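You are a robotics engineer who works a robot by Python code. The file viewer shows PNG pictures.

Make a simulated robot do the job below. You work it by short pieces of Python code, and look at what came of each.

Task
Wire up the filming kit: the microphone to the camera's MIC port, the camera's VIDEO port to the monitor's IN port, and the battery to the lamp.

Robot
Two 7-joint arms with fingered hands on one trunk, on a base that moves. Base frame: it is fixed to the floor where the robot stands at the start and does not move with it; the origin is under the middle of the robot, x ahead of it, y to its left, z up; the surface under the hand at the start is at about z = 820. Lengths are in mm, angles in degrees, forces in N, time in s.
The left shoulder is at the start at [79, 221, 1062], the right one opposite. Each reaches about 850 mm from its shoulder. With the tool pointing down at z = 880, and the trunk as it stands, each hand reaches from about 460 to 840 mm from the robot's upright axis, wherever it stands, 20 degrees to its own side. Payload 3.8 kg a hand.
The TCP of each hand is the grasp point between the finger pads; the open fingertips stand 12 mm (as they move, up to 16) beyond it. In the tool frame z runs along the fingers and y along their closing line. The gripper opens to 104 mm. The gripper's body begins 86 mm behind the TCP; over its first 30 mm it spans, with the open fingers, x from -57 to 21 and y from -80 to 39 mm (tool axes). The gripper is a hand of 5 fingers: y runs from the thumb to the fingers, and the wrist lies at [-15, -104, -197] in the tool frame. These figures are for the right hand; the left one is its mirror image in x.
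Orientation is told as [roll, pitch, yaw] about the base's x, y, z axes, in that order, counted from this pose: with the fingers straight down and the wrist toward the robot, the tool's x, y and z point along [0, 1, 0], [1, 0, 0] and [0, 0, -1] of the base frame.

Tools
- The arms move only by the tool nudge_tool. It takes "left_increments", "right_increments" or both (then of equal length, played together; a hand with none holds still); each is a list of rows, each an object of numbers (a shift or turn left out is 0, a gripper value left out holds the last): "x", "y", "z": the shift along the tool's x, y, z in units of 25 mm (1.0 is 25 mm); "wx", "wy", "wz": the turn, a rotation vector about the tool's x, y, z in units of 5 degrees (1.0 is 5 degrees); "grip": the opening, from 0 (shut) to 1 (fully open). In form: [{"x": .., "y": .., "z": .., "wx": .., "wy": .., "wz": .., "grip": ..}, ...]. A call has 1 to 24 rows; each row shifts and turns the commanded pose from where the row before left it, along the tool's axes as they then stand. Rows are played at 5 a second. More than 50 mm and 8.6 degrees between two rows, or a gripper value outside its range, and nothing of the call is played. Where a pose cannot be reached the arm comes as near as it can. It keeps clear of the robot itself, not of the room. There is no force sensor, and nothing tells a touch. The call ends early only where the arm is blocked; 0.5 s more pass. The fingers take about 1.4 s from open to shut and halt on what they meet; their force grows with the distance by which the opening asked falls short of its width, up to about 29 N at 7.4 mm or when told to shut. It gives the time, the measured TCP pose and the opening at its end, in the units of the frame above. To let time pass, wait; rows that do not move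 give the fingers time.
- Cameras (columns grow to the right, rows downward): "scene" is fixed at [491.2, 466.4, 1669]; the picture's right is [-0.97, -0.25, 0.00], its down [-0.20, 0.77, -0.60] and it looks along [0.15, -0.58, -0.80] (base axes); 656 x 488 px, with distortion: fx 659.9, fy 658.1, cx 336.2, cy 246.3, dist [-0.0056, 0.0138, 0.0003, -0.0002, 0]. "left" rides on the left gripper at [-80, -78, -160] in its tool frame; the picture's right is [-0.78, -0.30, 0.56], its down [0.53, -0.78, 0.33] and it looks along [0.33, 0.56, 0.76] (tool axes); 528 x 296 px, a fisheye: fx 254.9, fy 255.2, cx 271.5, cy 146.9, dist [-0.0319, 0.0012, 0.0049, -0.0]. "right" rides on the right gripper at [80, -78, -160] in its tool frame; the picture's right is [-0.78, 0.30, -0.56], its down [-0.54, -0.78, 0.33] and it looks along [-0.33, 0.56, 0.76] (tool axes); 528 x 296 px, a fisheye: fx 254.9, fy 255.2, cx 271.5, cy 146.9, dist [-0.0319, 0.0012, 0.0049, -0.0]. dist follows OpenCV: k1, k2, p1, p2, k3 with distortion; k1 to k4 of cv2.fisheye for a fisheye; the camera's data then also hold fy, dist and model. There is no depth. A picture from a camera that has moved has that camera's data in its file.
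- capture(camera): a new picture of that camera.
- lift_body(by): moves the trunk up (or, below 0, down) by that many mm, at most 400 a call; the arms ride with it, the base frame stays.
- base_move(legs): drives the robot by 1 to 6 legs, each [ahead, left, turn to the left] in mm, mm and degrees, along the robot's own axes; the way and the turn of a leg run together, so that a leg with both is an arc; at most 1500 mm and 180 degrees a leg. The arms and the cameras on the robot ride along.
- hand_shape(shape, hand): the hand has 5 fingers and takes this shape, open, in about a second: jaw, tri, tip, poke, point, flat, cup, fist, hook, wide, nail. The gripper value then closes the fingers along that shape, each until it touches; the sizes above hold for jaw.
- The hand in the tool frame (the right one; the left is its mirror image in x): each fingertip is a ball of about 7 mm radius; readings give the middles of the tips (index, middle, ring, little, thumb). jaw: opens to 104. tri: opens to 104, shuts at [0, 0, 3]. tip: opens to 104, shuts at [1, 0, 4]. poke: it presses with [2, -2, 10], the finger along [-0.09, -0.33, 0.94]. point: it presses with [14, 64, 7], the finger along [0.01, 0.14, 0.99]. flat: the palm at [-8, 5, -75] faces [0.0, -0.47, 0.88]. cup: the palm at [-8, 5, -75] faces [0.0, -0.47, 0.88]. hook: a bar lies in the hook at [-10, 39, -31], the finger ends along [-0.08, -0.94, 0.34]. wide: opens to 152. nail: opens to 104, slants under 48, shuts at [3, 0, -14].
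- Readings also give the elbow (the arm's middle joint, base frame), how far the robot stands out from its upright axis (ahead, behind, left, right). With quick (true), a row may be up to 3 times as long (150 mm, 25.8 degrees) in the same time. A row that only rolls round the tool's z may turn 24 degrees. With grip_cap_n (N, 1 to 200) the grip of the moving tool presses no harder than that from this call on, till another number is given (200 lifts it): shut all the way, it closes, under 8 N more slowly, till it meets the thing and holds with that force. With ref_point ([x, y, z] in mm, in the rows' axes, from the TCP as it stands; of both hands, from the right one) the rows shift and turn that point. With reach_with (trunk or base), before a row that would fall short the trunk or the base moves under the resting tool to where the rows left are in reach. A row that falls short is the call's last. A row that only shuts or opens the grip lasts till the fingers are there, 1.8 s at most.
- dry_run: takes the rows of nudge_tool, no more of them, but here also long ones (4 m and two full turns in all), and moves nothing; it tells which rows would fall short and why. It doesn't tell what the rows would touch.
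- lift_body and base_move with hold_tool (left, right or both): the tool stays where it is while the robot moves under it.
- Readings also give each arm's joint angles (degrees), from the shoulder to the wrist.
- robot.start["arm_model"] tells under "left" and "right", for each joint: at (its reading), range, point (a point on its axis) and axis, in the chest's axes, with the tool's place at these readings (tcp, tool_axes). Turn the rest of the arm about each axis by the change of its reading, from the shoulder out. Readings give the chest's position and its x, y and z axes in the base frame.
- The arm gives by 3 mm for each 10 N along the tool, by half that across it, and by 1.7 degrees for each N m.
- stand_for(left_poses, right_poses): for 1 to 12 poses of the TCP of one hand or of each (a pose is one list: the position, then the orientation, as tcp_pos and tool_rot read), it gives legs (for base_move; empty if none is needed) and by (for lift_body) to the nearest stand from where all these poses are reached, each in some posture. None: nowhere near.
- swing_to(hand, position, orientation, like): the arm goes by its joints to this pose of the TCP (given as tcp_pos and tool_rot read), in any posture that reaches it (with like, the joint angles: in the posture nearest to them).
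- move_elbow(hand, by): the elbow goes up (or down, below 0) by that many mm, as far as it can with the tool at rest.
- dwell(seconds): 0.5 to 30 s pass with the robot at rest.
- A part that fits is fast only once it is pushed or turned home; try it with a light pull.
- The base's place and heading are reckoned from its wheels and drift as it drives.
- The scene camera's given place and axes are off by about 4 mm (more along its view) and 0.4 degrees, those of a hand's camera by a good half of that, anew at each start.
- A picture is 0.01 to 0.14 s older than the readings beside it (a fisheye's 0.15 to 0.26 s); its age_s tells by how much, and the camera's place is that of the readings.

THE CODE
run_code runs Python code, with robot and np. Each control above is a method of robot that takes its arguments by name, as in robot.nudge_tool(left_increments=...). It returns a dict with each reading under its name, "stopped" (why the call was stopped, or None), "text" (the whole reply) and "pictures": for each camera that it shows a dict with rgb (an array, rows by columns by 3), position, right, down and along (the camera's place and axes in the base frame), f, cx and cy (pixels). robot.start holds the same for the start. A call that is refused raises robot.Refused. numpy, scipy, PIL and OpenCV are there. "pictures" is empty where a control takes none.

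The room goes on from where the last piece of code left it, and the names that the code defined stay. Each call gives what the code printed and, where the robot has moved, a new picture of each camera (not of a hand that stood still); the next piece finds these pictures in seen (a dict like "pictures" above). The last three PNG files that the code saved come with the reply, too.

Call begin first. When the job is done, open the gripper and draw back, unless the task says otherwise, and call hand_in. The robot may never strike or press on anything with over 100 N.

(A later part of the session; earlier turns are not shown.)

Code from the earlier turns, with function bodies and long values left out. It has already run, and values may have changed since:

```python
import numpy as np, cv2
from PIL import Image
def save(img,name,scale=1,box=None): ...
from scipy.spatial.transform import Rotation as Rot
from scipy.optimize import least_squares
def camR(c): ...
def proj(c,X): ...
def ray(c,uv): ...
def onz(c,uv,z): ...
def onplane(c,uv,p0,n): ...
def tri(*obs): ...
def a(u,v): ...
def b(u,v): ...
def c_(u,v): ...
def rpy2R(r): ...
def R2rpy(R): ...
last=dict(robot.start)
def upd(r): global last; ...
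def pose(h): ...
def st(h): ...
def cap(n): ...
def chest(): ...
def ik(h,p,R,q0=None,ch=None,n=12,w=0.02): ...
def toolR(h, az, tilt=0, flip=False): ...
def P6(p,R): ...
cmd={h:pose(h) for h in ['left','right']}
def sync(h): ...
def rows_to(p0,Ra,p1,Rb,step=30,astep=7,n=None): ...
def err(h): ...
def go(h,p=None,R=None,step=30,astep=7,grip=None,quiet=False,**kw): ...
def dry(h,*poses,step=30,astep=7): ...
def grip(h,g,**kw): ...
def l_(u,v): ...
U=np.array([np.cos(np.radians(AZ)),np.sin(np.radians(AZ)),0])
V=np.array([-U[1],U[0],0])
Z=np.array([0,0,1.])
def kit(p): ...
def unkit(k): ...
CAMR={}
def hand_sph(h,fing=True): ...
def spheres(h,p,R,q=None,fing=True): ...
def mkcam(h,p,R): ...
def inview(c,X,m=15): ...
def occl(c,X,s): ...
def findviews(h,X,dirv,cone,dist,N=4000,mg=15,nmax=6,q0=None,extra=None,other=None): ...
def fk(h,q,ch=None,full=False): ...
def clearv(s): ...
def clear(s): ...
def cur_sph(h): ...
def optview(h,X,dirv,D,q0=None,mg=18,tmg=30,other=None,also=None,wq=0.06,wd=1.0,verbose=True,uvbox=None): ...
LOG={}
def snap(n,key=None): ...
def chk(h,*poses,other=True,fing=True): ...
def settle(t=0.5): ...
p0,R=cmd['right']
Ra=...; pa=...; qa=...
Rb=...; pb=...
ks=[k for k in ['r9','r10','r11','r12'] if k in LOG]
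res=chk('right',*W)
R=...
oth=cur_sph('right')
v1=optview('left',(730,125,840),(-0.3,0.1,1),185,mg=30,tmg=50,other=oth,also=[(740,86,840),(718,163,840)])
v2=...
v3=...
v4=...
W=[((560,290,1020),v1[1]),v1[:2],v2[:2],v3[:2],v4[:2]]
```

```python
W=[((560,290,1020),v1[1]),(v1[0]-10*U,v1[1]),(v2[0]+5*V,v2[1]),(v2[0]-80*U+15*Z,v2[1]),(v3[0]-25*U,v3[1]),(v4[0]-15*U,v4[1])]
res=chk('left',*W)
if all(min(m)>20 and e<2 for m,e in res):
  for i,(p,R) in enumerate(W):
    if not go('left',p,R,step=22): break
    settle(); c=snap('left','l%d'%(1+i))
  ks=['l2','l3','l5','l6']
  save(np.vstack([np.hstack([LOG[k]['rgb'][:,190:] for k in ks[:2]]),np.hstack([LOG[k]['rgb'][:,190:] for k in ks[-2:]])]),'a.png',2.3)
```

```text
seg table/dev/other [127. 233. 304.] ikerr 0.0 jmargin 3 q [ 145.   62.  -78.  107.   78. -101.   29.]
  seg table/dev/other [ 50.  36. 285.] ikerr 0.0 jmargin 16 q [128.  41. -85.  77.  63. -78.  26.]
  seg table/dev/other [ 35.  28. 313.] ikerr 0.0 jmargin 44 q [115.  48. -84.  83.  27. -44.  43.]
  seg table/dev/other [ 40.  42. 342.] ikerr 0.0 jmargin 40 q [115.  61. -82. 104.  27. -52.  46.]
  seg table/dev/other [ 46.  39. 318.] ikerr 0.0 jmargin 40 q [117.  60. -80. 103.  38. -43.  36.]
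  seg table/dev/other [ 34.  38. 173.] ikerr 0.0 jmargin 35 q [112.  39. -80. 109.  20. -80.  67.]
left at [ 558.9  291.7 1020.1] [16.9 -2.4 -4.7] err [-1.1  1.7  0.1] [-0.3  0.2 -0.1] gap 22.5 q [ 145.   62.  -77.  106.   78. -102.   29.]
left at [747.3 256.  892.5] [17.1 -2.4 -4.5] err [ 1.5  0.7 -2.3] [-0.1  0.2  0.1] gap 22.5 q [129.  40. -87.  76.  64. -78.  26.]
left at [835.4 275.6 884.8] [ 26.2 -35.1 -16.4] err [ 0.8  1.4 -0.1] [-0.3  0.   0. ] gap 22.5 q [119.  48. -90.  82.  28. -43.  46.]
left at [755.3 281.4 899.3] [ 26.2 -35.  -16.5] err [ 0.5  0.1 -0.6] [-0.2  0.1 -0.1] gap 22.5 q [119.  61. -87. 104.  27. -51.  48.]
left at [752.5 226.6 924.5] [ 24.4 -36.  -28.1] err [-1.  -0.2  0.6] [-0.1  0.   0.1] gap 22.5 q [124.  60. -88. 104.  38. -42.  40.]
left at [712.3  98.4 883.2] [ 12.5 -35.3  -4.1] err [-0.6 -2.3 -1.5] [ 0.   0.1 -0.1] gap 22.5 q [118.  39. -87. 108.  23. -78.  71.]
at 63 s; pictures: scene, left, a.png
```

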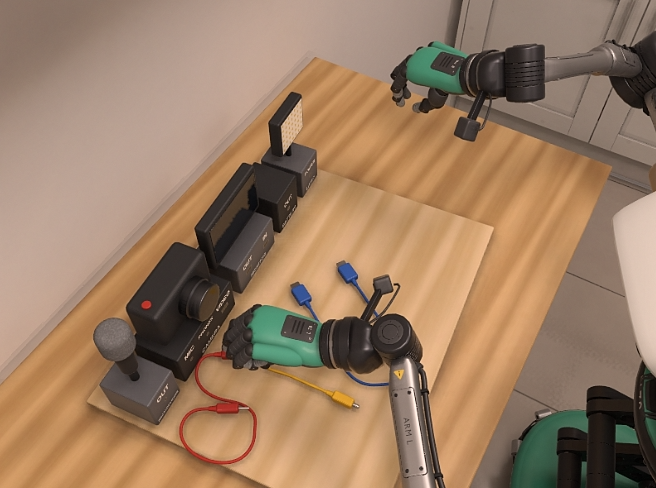

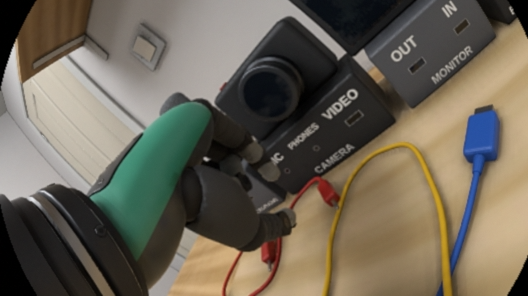

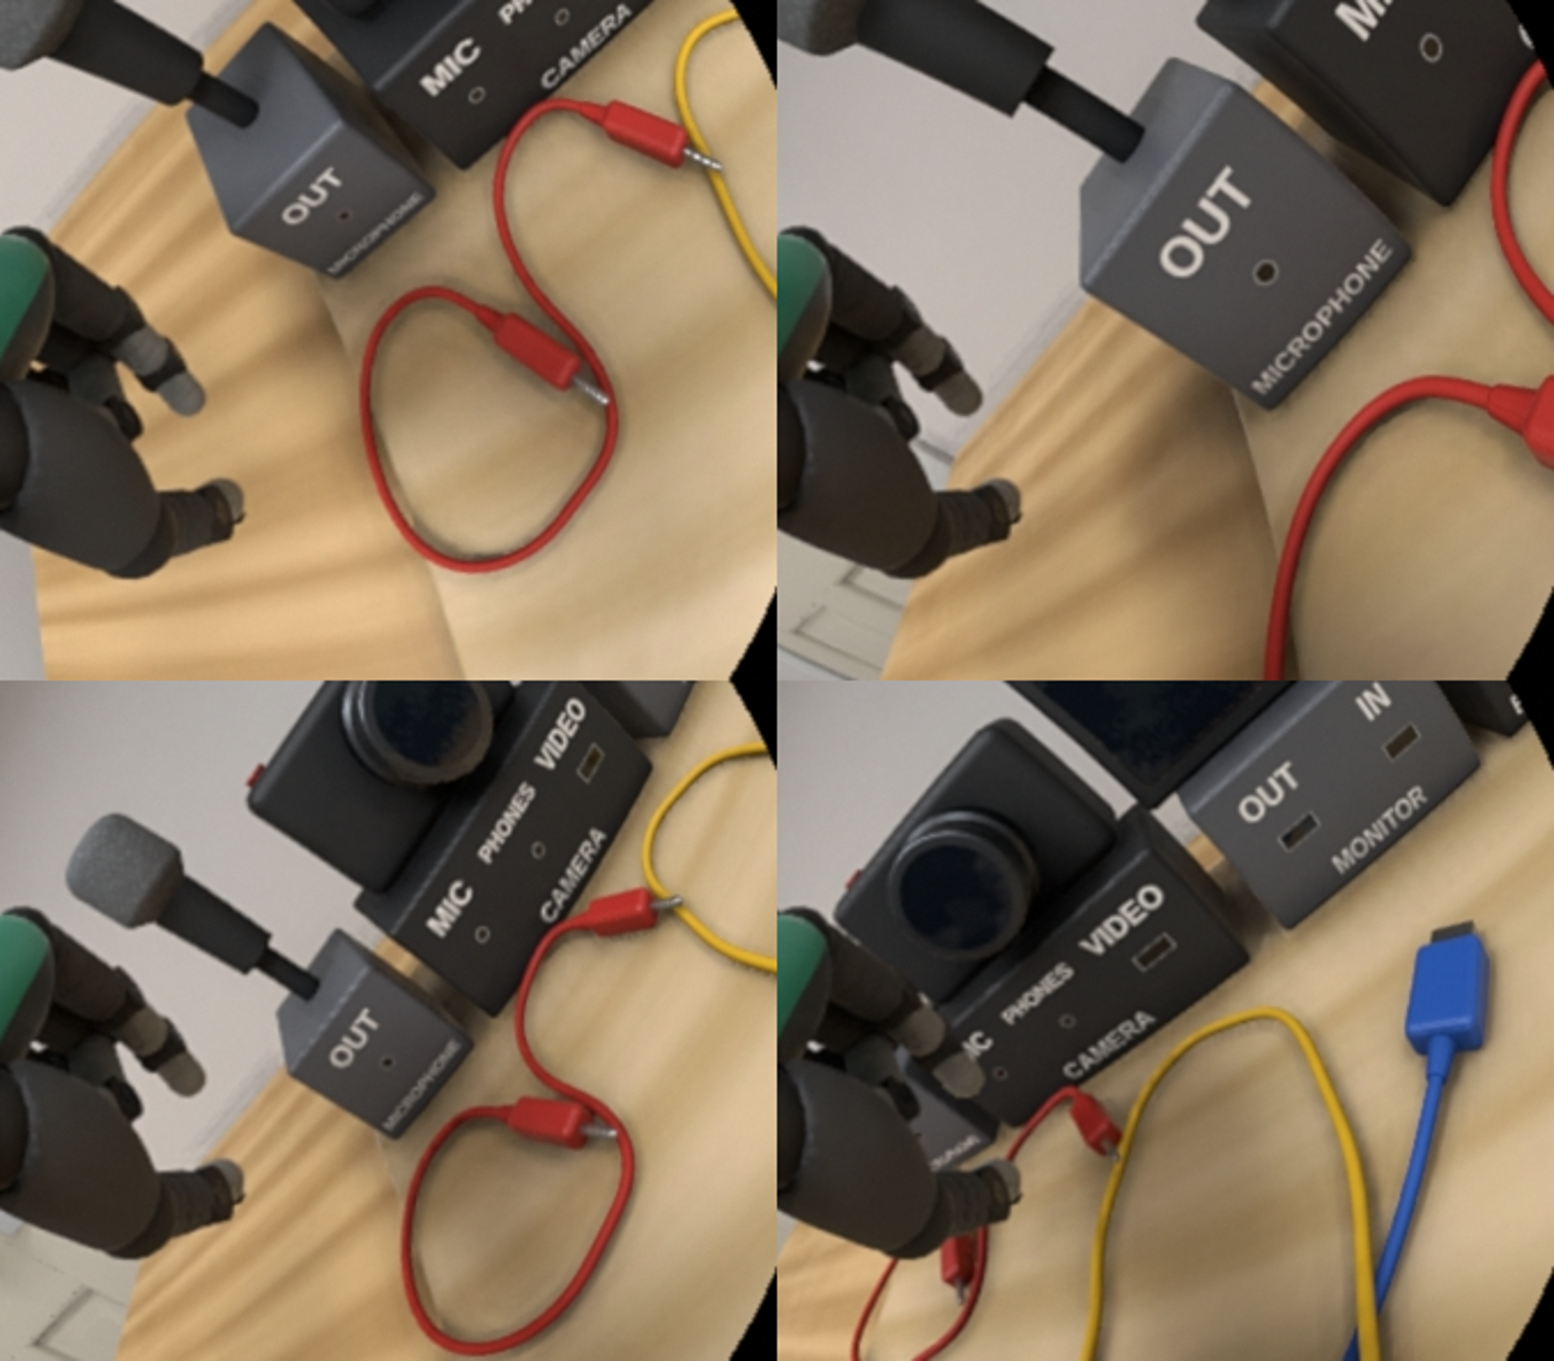

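```python
def warp(c,o,ex,ey,w,h,s=5,gray=False):
    # patch of the plane through o; picture right = ex, picture up = ey; w,h in mm
    gx,gy=np.meshgrid((np.arange(int(w*s))+.5)/s-w/2,h/2-(np.arange(int(h*s))+.5)/s)
    X=np.array(o)+gx.reshape(-1,1)*ex+gy.reshape(-1,1)*ey; uv=proj(c,X).astype(np.float32)
    im=cv2.remap(c['rgb'],uv[:,0].reshape(gx.shape),uv[:,1].reshape(gx.shape),cv2.INTER_CUBIC)
    return im.astype(np.float32).mean(2) if gray else im
ks=['r2','r4','r5','r6','r7','r8','l3','l5','l6','s0']
save(np.vstack([warp(LOG[k],unkit([0,-38,864]),-V,Z,510,50,3) for k in ks]),'a.png',1)
```

```text
at 63 s; pictures: a.png
```

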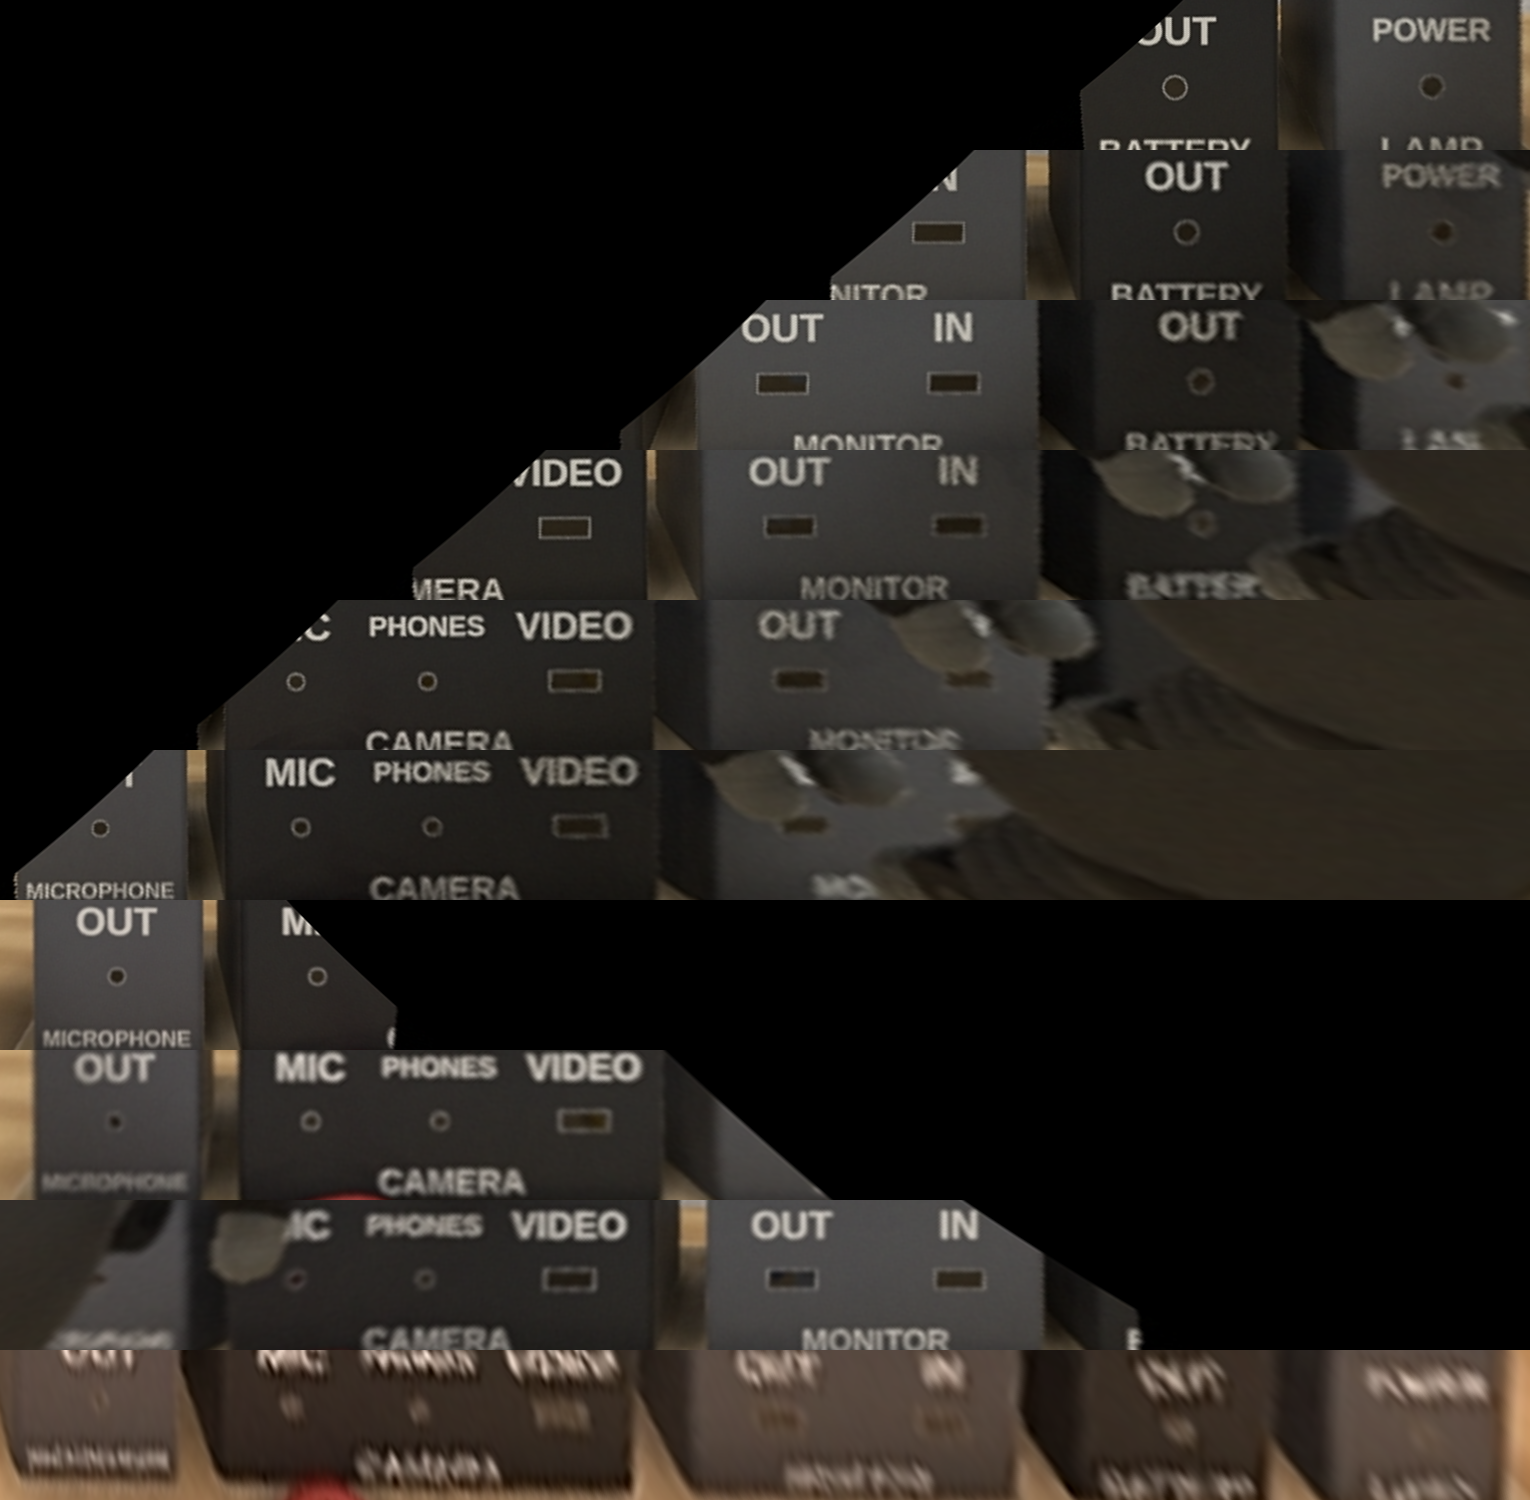

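```python
def vz(px,py): return (-38+255-(px+.5)/3, 864+25-((py%150)+.5)/3)
REF=dict(mic=('l3',vz(116,976)),MIC=('r8',vz(300,827)),PH=('r7',vz(427,681)),VID=('r7',vz(574,680)),OUT=('r5',vz(782,383)),IN=('r5',vz(953,382)),bat=('r4',vz(1186,232)),lamp=('r2',vz(1432,86)))
def subpk(m):
    y,x=np.unravel_index(np.argmax(m),m.shape)
    if 0<x<m.shape[1]-1 and 0<y<m.shape[0]-1:
        return x+.5*(m[y,x-1]-m[y,x+1])/(m[y,x-1]-2*m[y,x]+m[y,x+1]), y+.5*(m[y-1,x]-m[y+1,x])/(m[y-1,x]-2*m[y,x]+m[y+1,x]), m[y,x]
    return x,y,-1
def hp(g,s=5): return cv2.GaussianBlur(g,(0,0),0.3*s)-cv2.GaussianBlur(g,(0,0),3*s)
TPL={}
for n,(k,(v,z)) in REF.items():
    w=22 if n in('VID','OUT','IN') else 12
    for it in range(2):   # centre by point symmetry
        g=hp(warp(LOG[k],unkit([0,v,z]),-V,Z,w+4,16,5,True)); t=g[10:-10,10:-10][::-1,::-1].copy()
        x,y,sc=subpk(cv2.matchTemplate(g,t,cv2.TM_CCOEFF_NORMED)); v-=(x-10)/10; z-=(y-10)/10
    REF[n]=(k,(v,z)); TPL[n]=hp(warp(LOG[k],unkit([0,v,z+8]),-V,Z,36,42,5,True))[20:-20,20:-20]
    print(n,round(v,2),round(z,2),round(sc,2))
def findport(c,n,X0,rng_=10,u=0):
    k=kit(X0); g=hp(warp(c,unkit([k[0],k[1],k[2]+8]),-V,Z,28+2*rng_,34+2*rng_,5,True))
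    x,y,sc=subpk(cv2.matchTemplate(g,TPL[n],cv2.TM_CCOEFF_NORMED))
    X=unkit([k[0],k[1]-(x/5-rng_),k[2]-(y/5-rng_)]); return proj(c,X)[0],sc,X
OBS=[]
for k,c in LOG.items():
    s=''
    for n,(kk,(v,z)) in REF.items():
        X0=unkit([0,v,z])
        if c['cam']!='scene' and (not inview(c,X0,0) or np.linalg.norm(c['position']-X0)>600): continue
        uv,sc,X=findport(c,n,X0)
        s+=' %s:%.2f(%.1f,%.1f)'%(n,sc,*kit(X)[1:])
        if sc>0.62: OBS.append((k,n,uv))
    print(k,s)
```

```text
mic 177.99 863.53 0.99
MIC 116.68 863.15 0.99
PH 74.46 861.84 0.99
VID 25.42 862.05 0.96
OUT -43.88 861.06 0.99
IN -100.94 861.31 0.99
bat -178.6 861.6 0.96
lamp -260.35 860.14 0.96
r0  MIC:0.41(121.2,858.3) PH:0.48(80.2,858.4) VID:0.41(31.1,858.0) OUT:0.55(-41.1,857.9) IN:0.56(-97.4,857.8) bat:0.57(-176.3,857.2) lamp:0.45(-258.0,858.1)
l0  mic:0.50(179.0,862.0) MIC:0.47(114.6,861.4) PH:0.45(65.0,861.7)
s0  mic:0.80(183.5,870.9) MIC:0.67(119.3,869.0) PH:0.61(77.0,867.7) VID:0.50(29.9,866.6) OUT:0.52(-42.1,865.3) IN:0.65(-97.4,863.3) bat:0.51(-177.7,860.4) lamp:0.47(-258.7,858.5)
r1  bat:0.97(-175.0,857.3) lamp:0.91(-258.9,857.6)
r2  bat:0.82(-174.7,860.0) lamp:1.00(-260.3,860.1)
r3  bat:0.82(-175.1,859.0) lamp:0.98(-259.6,859.2)
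r4  IN:0.44(-96.0,861.3) bat:1.00(-178.6,861.6) lamp:0.89(-263.6,861.6)
r5  OUT:1.00(-43.9,861.1) IN:1.00(-100.9,861.3) bat:0.96(-183.3,861.6) lamp:-1.00(-270.3,862.7)
r6  VID:0.94(28.6,863.0) OUT:0.96(-46.3,863.3) IN:0.96(-102.6,863.6) bat:0.30(-183.1,864.0) lamp:-1.00(-250.3,852.5)
r7  MIC:0.45(118.1,861.5) PH:1.00(74.5,861.8) VID:1.00(25.4,862.1) OUT:0.91(-49.6,862.2) IN:0.41(-106.4,863.0) bat:0.13(-185.1,852.0) lamp:0.23(-268.0,868.3)
r8  mic:0.19(177.6,861.7) MIC:1.00(116.7,863.1) PH:0.95(72.9,863.4) VID:0.95(23.7,863.6) OUT:0.31(-52.2,863.5) IN:0.24(-99.8,864.1) bat:-1.00(-188.6,866.0) lamp:0.17(-252.2,855.8)
r9  MIC:0.96(117.8,860.4) PH:0.93(74.8,860.6) VID:0.95(26.6,860.8) OUT:0.84(-47.2,861.0) IN:0.72(-102.5,861.2) bat:0.64(-182.6,861.9) lamp:0.09(-254.0,857.5)
r10  mic:0.70(183.7,862.7) MIC:0.88(118.1,862.6) PH:0.81(75.1,862.7) VID:0.89(26.7,862.7) OUT:0.18(-49.8,870.0) IN:-1.00(-110.9,871.3) bat:0.58(-183.3,862.6) lamp:0.15(-266.3,863.3)
r11  IN:0.98(-97.3,859.9) bat:0.96(-178.5,859.8) lamp:0.17(-261.4,859.5)
r12  OUT:0.91(-42.0,858.7) IN:0.95(-97.7,859.0) bat:0.91(-177.9,859.4) lamp:0.70(-260.5,859.7)
r13  IN:0.77(-92.7,858.6) bat:0.93(-173.2,858.7) lamp:0.83(-255.8,858.8)
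l1  mic:0.78(179.3,863.5) MIC:0.64(114.5,863.3)
l2  mic:0.93(179.6,862.9) MIC:0.93(114.2,862.7) PH:0.28(76.8,863.0)
l3  mic:1.00(178.0,863.5) MIC:0.50(111.2,863.4)
l4  mic:0.98(178.0,863.1) MIC:0.93(112.2,863.2) PH:0.06(83.0,859.3)
l5  mic:0.94(178.6,864.8) MIC:0.91(113.3,864.8) PH:0.85(70.3,864.9) VID:0.92(22.2,865.0)
l6  mic:0.11(170.6,854.6) MIC:0.59(118.4,862.1) PH:0.78(75.3,862.1) VID:0.92(27.0,862.2) OUT:0.92(-47.0,862.2) IN:0.90(-102.8,862.2)
at 63 s; pictures: none, as the robot has not moved
```

```python
CAL={k:np.zeros(6) for k in ['left','right','scene']}
def cal(c,d=None,e=None):
    d=CAL[c['cam']] if d is None else d
    o=dict(c); Rc=camR(c); pos=c['position']+Rc@d[:3]; Rc=Rc@Rot.from_rotvec(np.radians(d[3:])).as_matrix()
    if e is not None:
        Re=Rot.from_rotvec(np.radians(e[3:])).as_matrix(); pos=c['tp']+e[:3]+Re@(pos-c['tp']); Rc=Re@Rc
    o.update(position=pos,right=Rc[:,0],down=Rc[:,1],along=Rc[:,2]); return o
def BA(OBS,sp=0.6,sr=0.1,show=True):
    names=sorted({o[1] for o in OBS}); views=sorted({o[0] for o in OBS if LOG[o[0]]['cam']!='scene'})
    X0=[]
    for n in names:
        X0.append(tri(*[(LOG[k],uv) for k,nn,uv in OBS if nn==n])[0])
    x0=np.r_[np.zeros(18),np.ravel(X0),np.zeros(6*len(views))]
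    byv={}
    for k,n,uv in OBS: byv.setdefault(k,[]).append((names.index(n),uv))
    def un(x): return dict(left=x[:6],right=x[6:12],scene=x[12:18]),x[18:18+3*len(names)].reshape(-1,3),x[18+3*len(names):].reshape(-1,6)
    def f(x):
        C,X,E=un(x); r=[]
        for k,l in byv.items():
            c=LOG[k]; cc=cal(c,C[c['cam']],E[views.index(k)] if k in views else None)
            r.append(((proj(cc,X[[i for i,_ in l]])-np.array([u for _,u in l]))/0.25).ravel())
        r+=[C['left']/[2,2,2,.25,.25,.25],C['right']/[2,2,2,.25,.25,.25],C['scene']/[4,4,8,.4,.4,.4],(E/[sp,sp,sp,sr,sr,sr]).ravel()]
        return np.concatenate(r)
    s=least_squares(f,x0,loss='soft_l1',f_scale=2,max_nfev=30); C,X,E=un(s.x)
    if show:
        print('cost',s.cost,'rms px',np.sqrt(np.mean(s.fun[:2*len(OBS)]**2))*.25)
        for k in C: print(k,np.round(C[k],2).tolist())
        for n,x in zip(names,X): print(n,x,kit(x))
        for k,e in zip(views,E): print(k,np.round(e,2).tolist())
    return C,dict(zip(names,X)),dict(zip(views,E))
C,LM,E=BA(OBS)
for k in ['r2','r5','l3']:
    c=LOG[k]; h=c['cam']; print(k,c['tR'].T@(c['position']-c['tp']),np.degrees(Rot.from_matrix((c['tR']@CAMR[h]).T@camR(c)).as_rotvec()).round(2).tolist())
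```

```text
cost 25.523088697657837 rms px 0.06827694846851867
left [1.61, 0.83, 1.17, 0.13, 0.04, 0.19]
right [-0.11, 1.32, 3.88, -0.3, -0.07, 0.28]
scene [2.08, -0.03, -0.59, 0.08, 0.25, -0.22]
IN [745.4 -99.2 863.4] [  -5.3 -101.1  863.4]
MIC [780.1 112.9 863.1] [ -3.1 113.7 863.1]
OUT [753.8 -45.8 863.5] [ -5.1 -47.1 863.5]
PH [772.7  71.5 863.6] [ -4.2  71.7 863.6]
VID [765.   25.2 863.7] [ -4.8  24.7 863.7]
bat [ 733.  -175.9  863.5] [  -6.  -178.9  863.5]
lamp [ 720.3 -255.   863.3] [  -6.6 -259.   863.3]
mic [790.4 176.4 863.1] [ -2.6 178.  863.1]
l1 [0.04, -0.03, 0.04, -0.0, -0.01, -0.0]
l2 [-0.18, -0.33, -0.1, 0.01, 0.0, -0.02]
l3 [-0.08, 0.3, -0.15, 0.01, -0.0, -0.01]
l4 [0.43, 0.37, 0.45, -0.01, -0.02, 0.03]
l5 [-0.42, 0.19, -1.18, 0.05, 0.02, -0.02]
l6 [0.38, -0.28, 0.7, -0.02, -0.02, 0.0]
r1 [0.07, 0.31, -0.45, 0.0, 0.02, 0.01]
r10 [0.28, 0.52, 0.17, 0.0, -0.01, 0.02]
r11 [-0.19, -0.24, -0.11, -0.01, 0.01, 0.0]
r12 [-0.15, 0.34, 0.55, 0.07, -0.03, -0.01]
r13 [-0.13, -0.42, -0.11, -0.03, 0.02, -0.02]
r2 [-0.23, -0.11, 0.2, 0.02, -0.0, -0.0]
r3 [0.11, 0.14, 1.44, 0.04, -0.03, -0.0]
r4 [0.39, -0.03, -0.36, -0.01, 0.01, 0.02]
r5 [1.05, 0.25, -0.21, -0.01, -0.0, -0.0]
r6 [-0.33, -0.12, -1.27, -0.01, 0.02, -0.0]
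r7 [0.16, -0.05, 0.06, 0.0, -0.0, 0.0]
r8 [-0.24, -0.44, -0.72, -0.01, 0.02, 0.0]
r9 [-0.74, -0.36, 1.18, -0.0, -0.02, -0.06]
r2 [  81.7  -79.2 -157.4] [-0.01, -0.15, 0.04]
r5 [  80.3  -79.9 -159.5] [0.13, -0.1, -0.15]
l3 [ -80.2  -78.7 -159.7] [0.02, 0.02, 0.01]
at 63 s; pictures: none, as the robot has not moved
```

```python
NOM={'right':np.array([80,-78,-160.]),'left':np.array([-80,-78,-160.])}
for k,e in E.items():
    c=LOG[k];h=c['cam']; d=c['tp']+c['tR']@NOM[h]-c['position']
    print(k,'tcp-derived minus given cam',d,' BA corr',e[:3],' rot',np.degrees(Rot.from_matrix((c['tR']@CAMR[h]).T@camR(c)).as_rotvec()).round(2).tolist())
for i in range(3):
    r=robot.capture(camera='left'); print(r['left_tcp_pos'],r['left_tool_rot'],r['pictures']['left']['position'],r['left_joint angles'],r['chest position'],r['robot x, y, heading'])
    r=robot.dwell(seconds=0.5)
for i in range(4):
    r=upd(robot.nudge_tool(left_increments=[{'x':0}])); print(r['left_tcp_pos'],r['left_tool_rot'],r['left_joint angles'],r['chest position'],r['robot x, y, heading'],cap('left')['position'])
```

```text
l1 tcp-derived minus given cam [0.4 1.  1.1]  BA corr [ 0. -0.  0.]  rot [-0.11, -0.13, -0.2]
l2 tcp-derived minus given cam [0.1 1.  0.3]  BA corr [-0.2 -0.3 -0.1]  rot [-0.08, -0.19, -0.09]
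l3 tcp-derived minus given cam [ 0.4 -0.1  0.7]  BA corr [-0.1  0.3 -0.1]  rot [0.02, 0.02, 0.01]
l4 tcp-derived minus given cam [0.8 1.8 1.2]  BA corr [0.4 0.4 0.5]  rot [-0.05, -0.16, -0.12]
l5 tcp-derived minus given cam [-0.7  0.6 -1.4]  BA corr [-0.4  0.2 -1.2]  rot [-0.05, -0.13, -0.05]
l6 tcp-derived minus given cam [ 0.3 -0.8  0.8]  BA corr [ 0.4 -0.3  0.7]  rot [-0.09, 0.05, 0.02]
r1 tcp-derived minus given cam [-0.1  0.4 -0.8]  BA corr [ 0.1  0.3 -0.5]  rot [0.12, -0.07, -0.04]
r10 tcp-derived minus given cam [2.1 0.8 0.7]  BA corr [0.3 0.5 0.2]  rot [-0.02, -0.14, -0.02]
r11 tcp-derived minus given cam [-1.1 -1.2  1.2]  BA corr [-0.2 -0.2 -0.1]  rot [-0.01, -0.03, 0.04]
r12 tcp-derived minus given cam [-0.9 -0.2  2.1]  BA corr [-0.2  0.3  0.6]  rot [0.06, 0.04, -0.07]
r13 tcp-derived minus given cam [-0.3 -0.9 -0.1]  BA corr [-0.1 -0.4 -0.1]  rot [0.07, -0.17, -0.03]
r2 tcp-derived minus given cam [-0.7 -0.2  3.2]  BA corr [-0.2 -0.1  0.2]  rot [-0.01, -0.15, 0.04]
r3 tcp-derived minus given cam [-0.1  0.2  2.5]  BA corr [0.1 0.1 1.4]  rot [0.08, -0.18, 0.01]
r4 tcp-derived minus given cam [ 0.7 -1.4  0.9]  BA corr [ 0.4 -0.  -0.4]  rot [0.08, -0.19, 0.1]
r5 tcp-derived minus given cam [ 1.2 -0.5  1.5]  BA corr [ 1.   0.3 -0.2]  rot [0.13, -0.1, -0.15]
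r6 tcp-derived minus given cam [-0.2 -1.   1.6]  BA corr [-0.3 -0.1 -1.3]  rot [0.19, -0.13, -0.17]
r7 tcp-derived minus given cam [ 1.6 -0.2  1.9]  BA corr [ 0.2 -0.   0.1]  rot [0.11, -0.05, 0.05]
r8 tcp-derived minus given cam [ 0.3 -1.1  1.1]  BA corr [-0.2 -0.4 -0.7]  rot [0.07, -0.02, -0.11]
r9 tcp-derived minus given cam [ 0.2 -0.9  1.9]  BA corr [-0.7 -0.4  1.2]  rot [0.13, -0.03, -0.01]
Traceback (most recent call last):
  File "code23", line 7, in <module>
    r=robot.capture(camera='left'); print(r['left_tcp_pos'],r['left_tool_rot'],r['pictures']['left']['position'],r['left_joint angles'],r['chest position'],r['robot x, y, heading'])
                                          ~^^^^^^^^^^^^^^^^
KeyError: 'left_tcp_pos'
at 63 s; pictures: none, as the robot has not moved
```

```python
r=robot.capture(camera='left'); print(r.keys(), r['text'])
def show(r): print(r['clock'],r['left_tcp_pos'],r['left_tool_rot'],r['left_joint angles'],r['chest position'],r['robot x, y, heading'],end=' ')
for i in range(3):
    r=upd(robot.dwell(seconds=0.5)); show(r); c=cap('left'); print(c['position'],findport(c,'VID',LM['VID'])[0].round(2).tolist())
for i in range(4):
    r=upd(robot.nudge_tool(left_increments=[{'x':0}])); show(r); c=cap('left'); print(c['position'],findport(c,'VID',LM['VID'])[0].round(2).tolist())
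print(cmd['left'][0],R2rpy(cmd['left'][1]))
```

```text
dict_keys(['stopped', 'text', 'taken', 'pictures']) taken
63.1 [712.4, 98.9, 883.2] [12.6, -35.3, -4.2] [118.5, 39.1, -86.7, 108.5, 23.1, -78.0, 70.7] [90.7, 0.1, 953.3] [0.2, 0.3, -0.2] [560.6  -2.7 950.5] [354.49, 118.3]
63.6 [712.4, 98.9, 883.2] [12.6, -35.3, -4.2] [118.5, 39.1, -86.7, 108.5, 23.1, -78.0, 70.7] [90.7, 0.0, 953.3] [0.2, 0.3, -0.2] [560.7  -2.7 950.4] [354.47, 118.22]
64.1 [712.4, 98.9, 883.2] [12.6, -35.3, -4.2] [118.5, 39.1, -86.7, 108.5, 23.1, -78.0, 70.7] [90.7, 0.0, 953.3] [0.2, 0.3, -0.2] [560.7  -2.7 950.4] [354.46, 118.24]
64.4 [712.4, 98.9, 883.2] [12.6, -35.3, -4.2] [118.5, 39.1, -86.7, 108.5, 23.1, -78.0, 70.7] [90.7, 0.0, 953.3] [0.2, 0.3, -0.2] [560.7  -2.8 950.4] [354.44, 118.27]
64.7 [712.4, 98.9, 883.2] [12.6, -35.3, -4.2] [118.5, 39.1, -86.7, 108.5, 23.1, -78.0, 70.7] [90.7, 0.0, 953.3] [0.2, 0.3, -0.2] [560.7  -2.8 950.4] [354.42, 118.26]
65.0 [712.4, 98.9, 883.2] [12.6, -35.3, -4.2] [118.5, 39.1, -86.7, 108.5, 23.1, -78.0, 70.7] [90.7, 0.0, 953.3] [0.2, 0.3, -0.2] [560.7  -2.8 950.4] [354.42, 118.27]
65.3 [712.4, 98.9, 883.2] [12.6, -35.3, -4.2] [118.5, 39.1, -86.7, 108.5, 23.1, -78.0, 70.7] [90.7, 0.0, 953.3] [0.2, 0.3, -0.2] [560.7  -2.8 950.4] [354.43, 118.27]
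[712.9 100.7 884.7] [ 12.5 -35.4  -3.9]
at 65 s; pictures: scene
```

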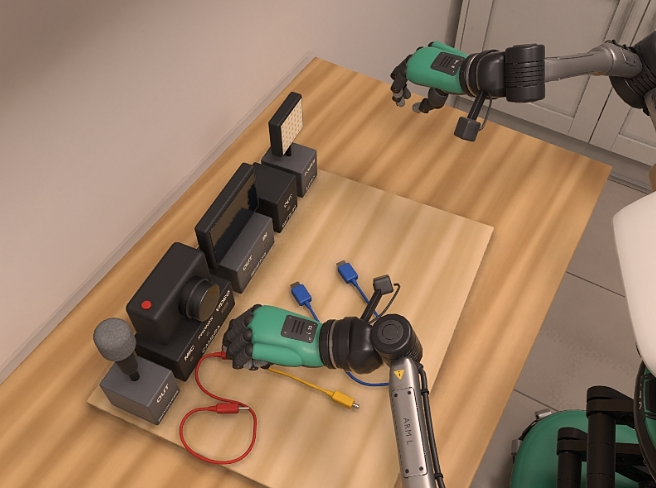

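```python
CAL.update(C)
def cc(k): return cal(LOG[k],e=E.get(k)) if isinstance(k,str) else cal(k)
# refit the kit frame to the ports
Xs=np.array(list(LM.values())); A=np.polyfit(Xs[:,1],Xs[:,0],1); print(A,Xs[:,0]-np.polyval(A,Xs[:,1]))
AZ=-np.degrees(np.arctan(A[0])); U=np.array([np.cos(np.radians(AZ)),np.sin(np.radians(AZ)),0]);V=np.array([-U[1],U[0],0]);O=np.array([A[1],0,0]); print(AZ,O,{n:kit(x) for n,x in LM.items()})
from PIL import ImageDraw
def grid(im,w,h,s,x0,y0,step=10,sx=1,sy=1):
    # labels: horizontal coordinate x0+sx*dx, vertical y0+sy*dy(up)
    I=Image.fromarray(im.copy()); d=ImageDraw.Draw(I,'RGBA')
    for x in np.arange(np.ceil((x0-w/2)/step)*step,x0+w/2,step):
        px=(sx*(x-x0)+w/2)*s-.5; d.line([(px,0),(px,I.height)],fill=(255,255,255,60)); d.text((px+2,0),'%d'%x,fill=(255,255,255))
    for y in np.arange(np.ceil((y0-h/2)/step)*step,y0+h/2,step):
        py=(h/2-sy*(y-y0))*s-.5; d.line([(0,py),(I.width,py)],fill=(255,255,255,60)); d.text((0,py+1),'%d'%y,fill=(255,255,255))
    return np.array(I)
def top(c,x,y,z,w=80,h=80,s=5,step=10):
    return grid(warp(c,(x,y,z),np.array([0,-1.,0]),np.array([1.,0,0]),w,h,s),w,h,s,y,x,step,sx=-1)
save(np.vstack([np.hstack([top(cc(k),735,84,840) for k in ['r7','r8','l2','l5']]),np.hstack([top(cc(k),714,160,840) for k in ['r8','r10','l2','l5']]),np.hstack([top(cc(k),670,-40,840) for k in ['r11','r9','l6','s0']])]),'a.png')
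```

```text
[  0.2 761.4] [ 0.1  0.4 -0.2 -0.4 -0.5  0.1  0.2  0.4]
-9.208698899534273 [761.4   0.    0. ] {'IN': array([   0.1, -100.4,  863.4]), 'MIC': array([  0.3, 114.4, 863.1]), 'OUT': array([ -0.2, -46.4, 863.5]), 'PH': array([ -0.3,  72.4, 863.6]), 'VID': array([ -0.5,  25.4, 863.7]), 'bat': array([   0.1, -178.2,  863.5]), 'lamp': array([   0.2, -258.3,  863.3]), 'mic': array([  0.4, 178.7, 863.1])}
at 65 s; pictures: a.png
```

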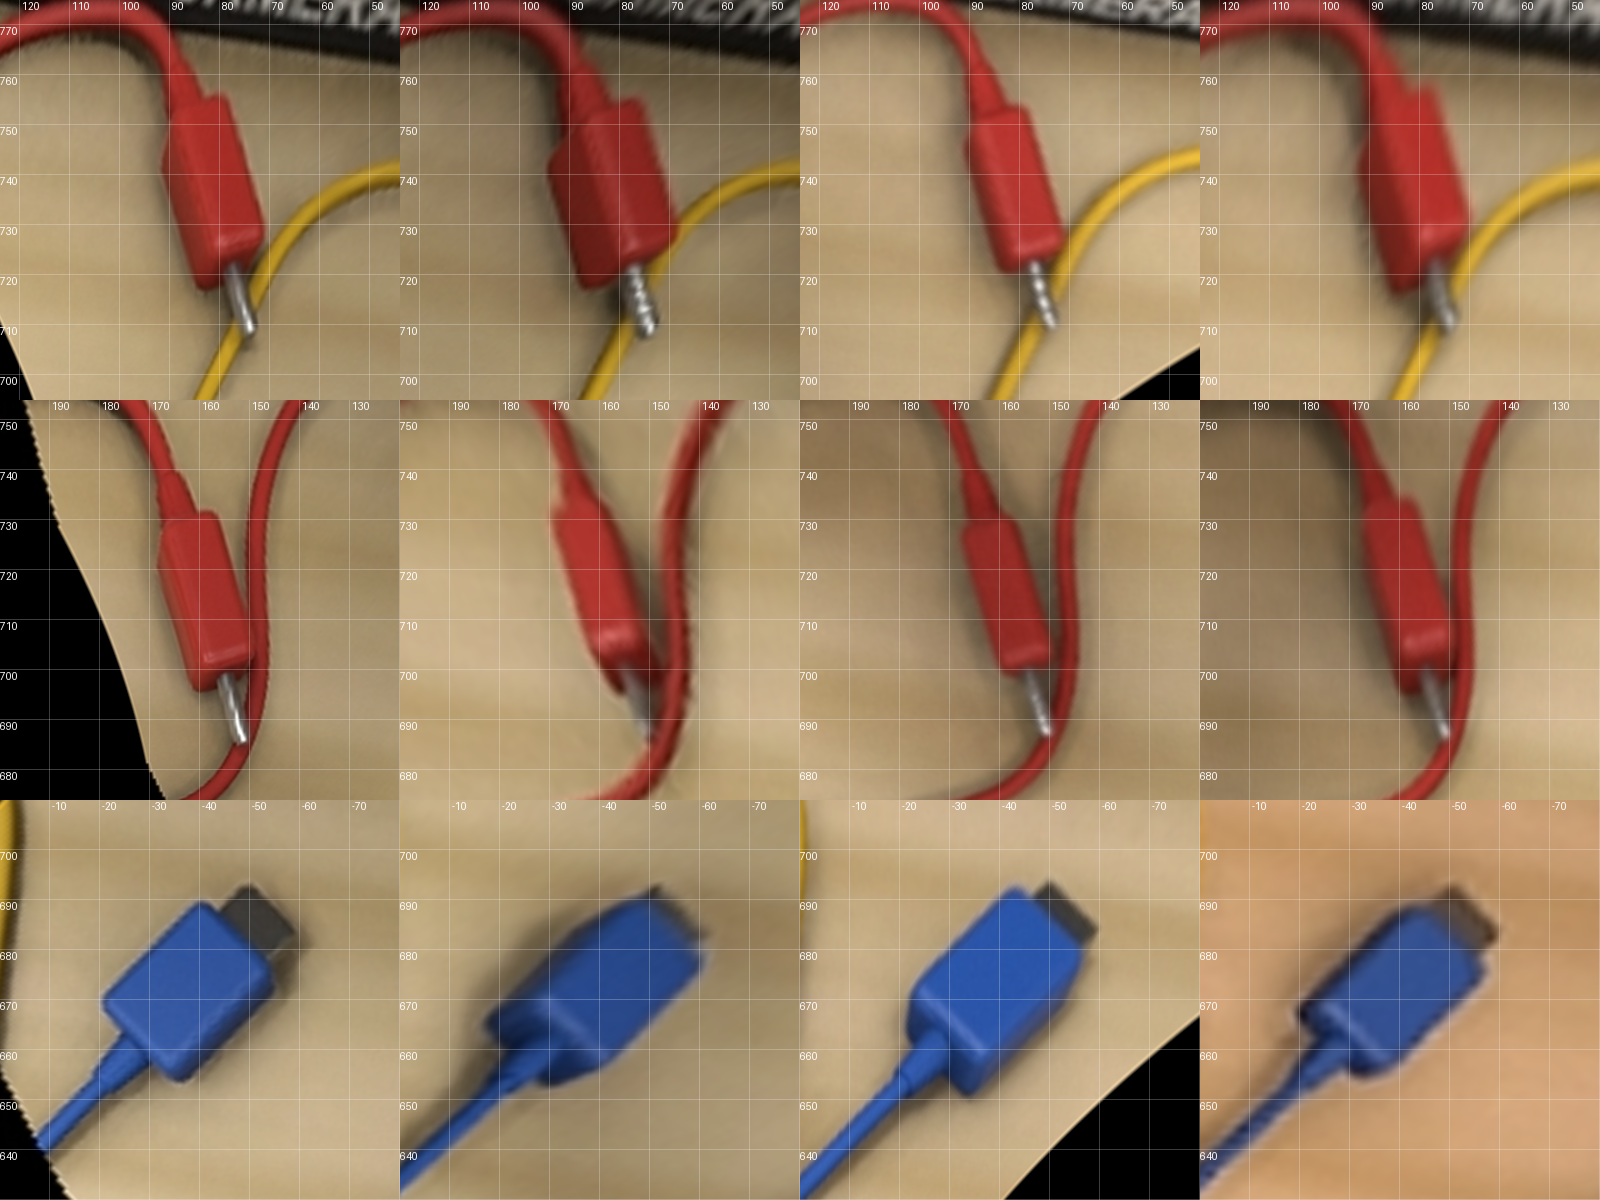

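```python
DIM=dict(red=dict(L=28,W=11,H=11,r=1.8,pl=14,pw=3.5,ph=3.5),blue=dict(L=28,W=20,H=11,r=2,pl=8,pw=14,ph=4.5),yel=dict(L=28,W=13,H=12,r=2,pl=9,pw=5.5,ph=5.5))
def score(rgb,kind):
    f=rgb.astype(np.float32);R_,G,B=f[...,0],f[...,1],f[...,2]
    return {'red':R_-1.2*G,'blue':B-0.8*R_,'yel':(R_+G)/2-1.45*B}[kind]
_sp=np.array([[np.cos(a_)*np.cos(b_),np.sin(a_)*np.cos(b_),np.sin(b_)] for b_ in np.radians([-90,-60,-30,0,30,60,90]) for a_ in np.radians(np.arange(0,360,30))])
_cn=np.array([[i,j,k] for i in(-1,1) for j in(-1,1) for k in(-1,1)])
def bodypts(d): return ((_cn*(np.array([d['L'],d['W'],d['H']])/2-d['r']))[:,None]+_sp[None]*d['r']).reshape(-1,3)
_c=np.array([[0,np.cos(t),np.sin(t)] for t in np.radians(np.arange(0,360,20))])
def pinpts(kind,d):
    s=np.array([[0,1,1],[0,1,-1],[0,-1,-1],[0,-1,1.]]) if kind=='blue' else _c
    s=s*[0,d['pw']/2,d['ph']/2]; return np.vstack([s+[d['L']/2,0,0],s+[d['L']/2+d['pl'],0,0]])
def tailpts(d): return np.vstack([_c*3.6+[-d['L']/2,0,0],_c*2.8+[-d['L']/2-14,0,0]])
def hull(uv): return cv2.convexHull(uv.astype(np.float32),returnPoints=False)[:,0]
def inside(poly,q): return cv2.pointPolygonTest(poly.astype(np.float32),(float(q[0]),float(q[1])),True)
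from scipy.ndimage import map_coordinates
def edges(c,kind,p,R,d,srch=2.5,occ=None):
    B=bodypts(d); uv=proj(c,p+B@R.T); hi=hull(uv); sc=score(c['rgb'],kind); out=[]; cen=uv[hi].mean(0)
    ex=[]
    for Q in (pinpts(kind,d),tailpts(d)):
        q=proj(c,p+Q@R.T); ex.append(q[hull(q)])
    for i in range(len(hi)):
        a0,a1=hi[i],hi[(i+1)%len(hi)]; Ln=np.linalg.norm(uv[a1]-uv[a0])
        if Ln<2.5: continue
        t=(uv[a1]-uv[a0])/Ln; n=np.array([t[1],-t[0]]); n*=np.sign(n@(uv[a0]-cen))
        for s in np.arange(.5,Ln,1.0)/Ln:
            Bp=B[a0]*(1-s)+B[a1]*s; X=p+R@Bp; q=proj(c,X)[0]
            if not(4<q[0]<c['rgb'].shape[1]-5 and 4<q[1]<c['rgb'].shape[0]-5): continue
            if inside(ex[0],q)>-1 or inside(ex[1],q)>-1: continue
            if occ is not None and occl(c,X,occ)<0.8: continue
            ts=np.arange(-srch-1.5,srch+1.51,.25); pr=map_coordinates(sc,[q[1]+ts*n[1],q[0]+ts*n[0]],order=1)
            g=-(pr[6:]-pr[:-6]); j=np.argmax(g)+3
            lo_=pr[min(j+7,len(pr)-1)];hi_=pr[max(j-7,0)]
            if hi_-lo_<35 or lo_>0.45*hi_+8: continue
            m=(lo_+hi_)/2; k=[k for k in range(max(j-6,0),min(j+6,len(pr)-1)) if pr[k]>=m>pr[k+1]]
            if not k: continue
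            k=k[0]; te=ts[k]+.25*(pr[k]-m)/(pr[k]-pr[k+1])
            out.append((a0,a1,s,q+te*n,n))
    return out
def fitplug(kind,p,R,views,dims=False,occ=None,prior=(20,30),pts=(),it=(4,2.5,1.5,1.5),show=True):
    d=dict(DIM[kind]); p=np.array(p,float); p00=p.copy();R00=R.copy()
    for srch in it:
        ED=[edges(c,kind,p,R,d,srch,occ if not isinstance(occ,list) else occ[i]) for i,c in enumerate(views)]
        def un(x):
            dd=dict(d)
            if dims: dd.update(L=d['L']+x[6],W=d['W']+x[7],H=d['H']+x[8])
            return p+x[:3],R@Rot.from_rotvec(np.radians(x[3:6])).as_matrix(),dd
        def f(x):
            pp,RR,dd=un(x);B=bodypts(dd);r=[]
            for c,e in zip(views,ED):
                if not e: continue
                a0,a1,s,q,n=map(np.array,zip(*e)); uv=proj(c,pp+(B[a0]*(1-s[:,None])+B[a1]*s[:,None])@RR.T); r.append(((uv-q)*n).sum(1)/.35)
            for c,loc,uv in pts: r.append((proj(c,pp+RR@np.array(loc))[0]-uv)/.12)
            r+=[(pp-p00)/prior[0],np.degrees(Rot.from_matrix(R00.T@RR).as_rotvec())/prior[1]]
            return np.concatenate(r)
        s=least_squares(f,np.zeros(9 if dims else 6),loss='soft_l1'); p,R,d=un(s.x)
    if show: print(kind,'c',p,'az/el/roll',plugang(R),'n',[len(e) for e in ED],'rms',round(float(np.sqrt(np.mean(s.fun**2))*.35),2),{k:round(float(d[k]),1) for k in 'LWH'} if dims else '')
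    return p,R,d
def plugang(R):
    y,pi,r=Rot.from_matrix(R).as_euler('ZYX',degrees=True); return np.array([y,-pi,r])
def Rz(a_): return Rot.from_euler('z',a_,degrees=True).as_matrix()
def zoom(c,X,half=25,s=8,plug=None,marks=(),ticks=True):
    uv=proj(c,X)[0]; x0=int(round(uv[0]))-half;y0=int(round(uv[1]))-half
    I=Image.fromarray(c['rgb']).crop((x0,y0,x0+2*half,y0+2*half)).resize((2*half*s,2*half*s),Image.BICUBIC); D=ImageDraw.Draw(I,'RGBA')
    T=lambda q:[((u-x0+.5)*s-.5,(v-y0+.5)*s-.5) for u,v in q]
    if plug:
        kind,p,R=plug[:3]; d=DIM[kind]
        for Q,col in ((bodypts(d),(0,255,0,200)),(pinpts(kind,d),(0,255,255,200))):
            q=proj(c,p+Q@R.T); q=T(q[hull(q)]); D.line(q+q[:1],fill=col)
    for m in marks:
        m=np.atleast_2d(m); q=T(proj(c,m))
        if len(q)==1: u,v=q[0]; D.line([(u-5,v),(u+5,v)],fill=(255,0,255)); D.line([(u,v-5),(u,v+5)],fill=(255,0,255))
        else: D.line(q,fill=(255,0,255,220))
    if ticks:
        for u in range((x0//10+1)*10,x0+2*half,10):
            px=(u-x0+.5)*s-.5; D.line([(px,0),(px,7)],fill=(255,255,255)); D.text((px+2,6),str(u),fill=(255,255,255))
        for v in range((y0//10+1)*10,y0+2*half,10):
            py=(v-y0+.5)*s-.5; D.line([(0,py),(7,py)],fill=(255,255,255)); D.text((9,py-5),str(v),fill=(255,255,255))
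    return np.array(I)
PL={}
for n,kind,p,az,ks in [('rA','red',(737,81.5,840.5),196,['r7','r8','r9','l2','l5','l4']),('rB','red',(714,158,840.5),196,['r8','r10','l2','l5','l4']),('bA','blue',(672,-38,840.5),-45,['r11','r9','l6','r6']),('bB','blue',(615,-95,840.5),-45,['r11','r5','r12']),('yA','yel',(552,30,841),170,['r10','s0','l1','r0']),('yB','yel',(569,108,841),170,['r10','s0','l1','r0'])]:
    PL[n]=fitplug(kind,p,Rz(az),[cc(k) for k in ks],dims=True,prior=(20,20))
save(np.vstack([np.hstack([zoom(cc(k),PL[n][0],33,6,(kind,*PL[n])) for n,kind,k in row]) for row in [[('rA','red','r7'),('rA','red','l2'),('rB','red','r8'),('rB','red','l2')],[('bA','blue','r11'),('bB','blue','r11'),('yA','yel','r10'),('yB','yel','r10')]]]),'a.png')
```

```text
red c [736.4  81.4 839.5] az/el/roll [-163.9    0.3   -3.6] n [97, 89, 62, 75, 60, 69] rms 0.35 {'L': 29.0, 'W': 10.7, 'H': 11.3}
red c [714.7 158.8 838.7] az/el/roll [-163.8   -1.    -6.3] n [98, 39, 73, 52, 62] rms 0.68 {'L': 28.4, 'W': 10.9, 'H': 11.1}
blue c [670.2 -37.9 840.7] az/el/roll [-45.2   0.3  -3.2] n [79, 50, 96, 98] rms 0.52 {'L': 28.4, 'W': 19.4, 'H': 11.7}
blue c [614.1 -94.6 842.1] az/el/roll [-45.    1.3   4.3] n [88, 6, 62] rms 0.15 {'L': 29.4, 'W': 20.5, 'H': 2.3}
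yel c [553.   28.3 840.8] az/el/roll [170.   -2.7  10. ] n [71, 37, 25, 28] rms 0.35 {'L': 29.4, 'W': 13.0, 'H': 9.4}
yel c [569.5 107.  840.5] az/el/roll [168.7  -0.8   0.5] n [77, 40, 43, 26] rms 0.36 {'L': 29.1, 'W': 12.0, 'H': 12.3}
at 65 s; pictures: a.png
```

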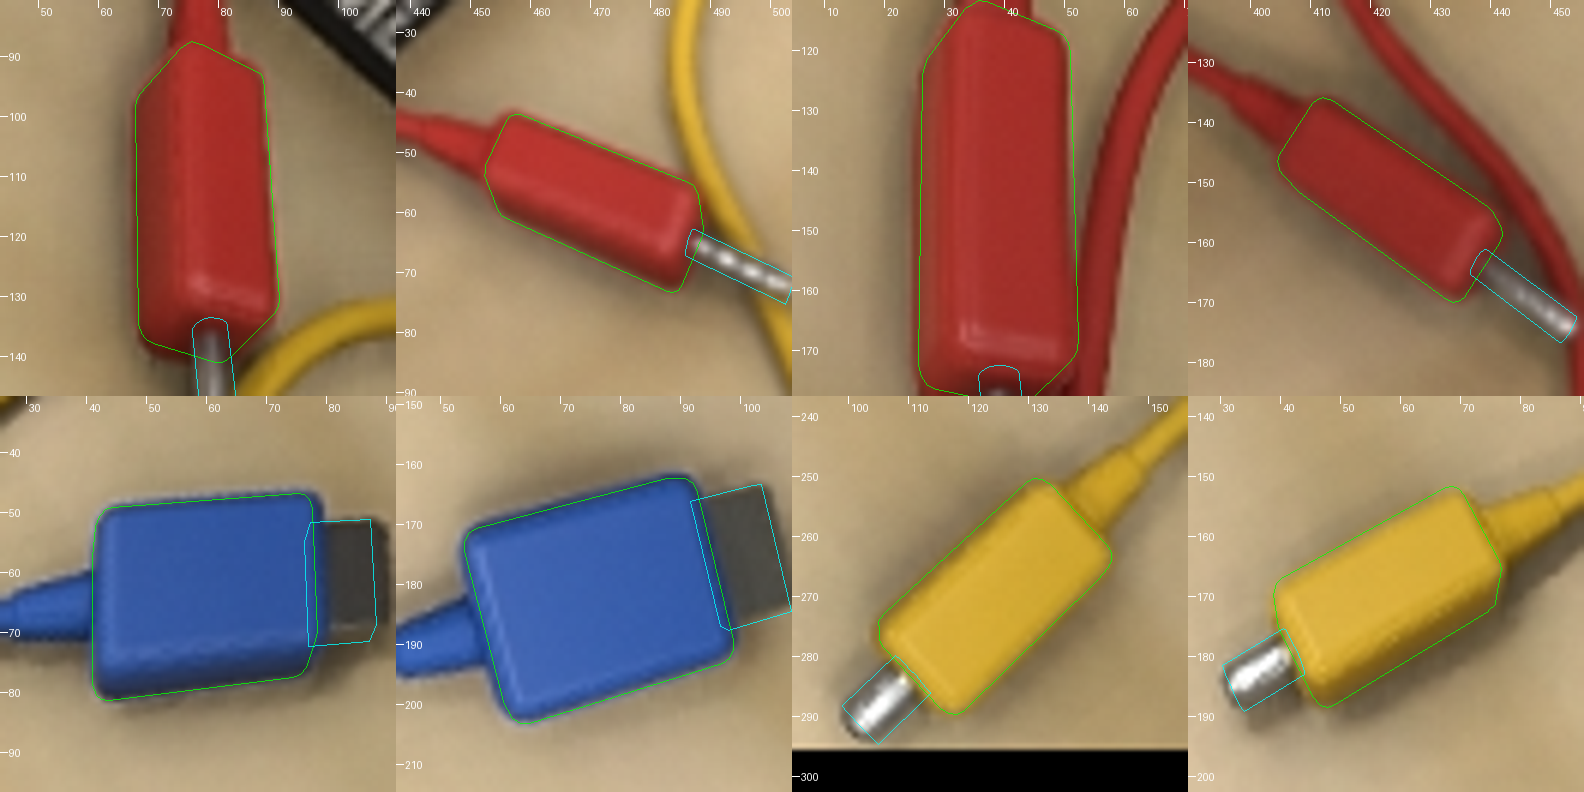

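```python
DIM['red'].update(L=29);DIM['blue'].update(L=29.3,pl=9);DIM['yel'].update(L=29.3,W=12.5,H=12)
ZB=834.
BOX=[(0,85,149,208,830,897),(20,70,153,204,897,1018),(0,85,0,138,830,897),(26,72,8,130,897,972),(-5,30,38,92,905,958),(0,85,-130,-17,830,897),(26,50,-143,-3,897,988),(0,85,-208,-147,830,915),(0,85,-290,-228,830,897),(24,48,-295,-220,897,995),(150,400,-900,900,800,2000)]
_B=np.array(BOX,float)
qL=np.array(last['left_joint angles'])
for n in ['rB','rA']:
  for flip in [False,True]:
    for tilt in ([0,10,20,30] if not flip else [-30,-20,0]):
        p=PL[n][0]+[0,0,6];R=toolR('left',196,tilt,flip)
        o=ik('left',p,R,n=8)
        print(n,flip,tilt,R2rpy(R),[(np.round(a_[0]).astype(int).tolist(),round(a_[2]),np.round(clear(spheres('left',p,R,a_[0],False))).tolist()) for a_ in o[:3]])
```

```text
rB False 0 [  0.   0. -74.] [([114, 29, -65, 51, 103, -85, -51], 30, [19.0, 16.0]), ([141, -18, 127, 51, 90, 91, 81], 5, [19.0, 16.0])]
rB False 10 [-10.   0. -74.] [([122, 19, -81, 27, -60, 92, 122], 23, [17.0, 3.0]), ([116, 17, -58, 27, 99, -96, -56], 19, [17.0, 3.0]), ([113, 14, -39, 27, 81, -101, -56], 14, [17.0, 3.0])]
rB False 20 [-20.   0. -74.] []
rB False 30 [-30.   0. -74.] []
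rB True -30 [-30.   0. 106.] [([139, 11, -118, 67, -98, 104, -18], 11, [11.0, 58.0]), ([135, 13, -111, 67, 75, -108, 161], 7, [11.0, 58.0]), ([84, -22, -5, 67, -61, -115, 103], 0, [-73.0, 58.0])]
rB True -20 [-20.   0. 106.] [([139, 7, -119, 56, 89, -106, 150], 9, [14.0, 47.0])]
rB True 0 [  0.   0. 106.] []
rA False 0 [  0.   0. -74.] [([120, 16, -76, 38, -70, 80, 128], 35, [20.0, -29.0]), ([117, 16, -69, 38, 103, -82, -51], 33, [20.0, -29.0])]
rA False 10 [-10.   0. -74.] []
rA False 20 [-20.   0. -74.] []
rA False 30 [-30.   0. -74.] []
rA True -30 [-30.   0. 106.] [([131, -6, -112, 42, 77, -107, 155], 8, [12.0, 24.0])]
rA True -20 [-20.   0. 106.] [([124, -19, -93, 11, 57, -110, 133], 4, [15.0, 18.0]), ([118, -23, -23, 11, -17, -112, 127], 0, [15.0, 18.0])]
rA True 0 [  0.   0. 106.] []
at 65 s; pictures: none, as the robot has not moved
```

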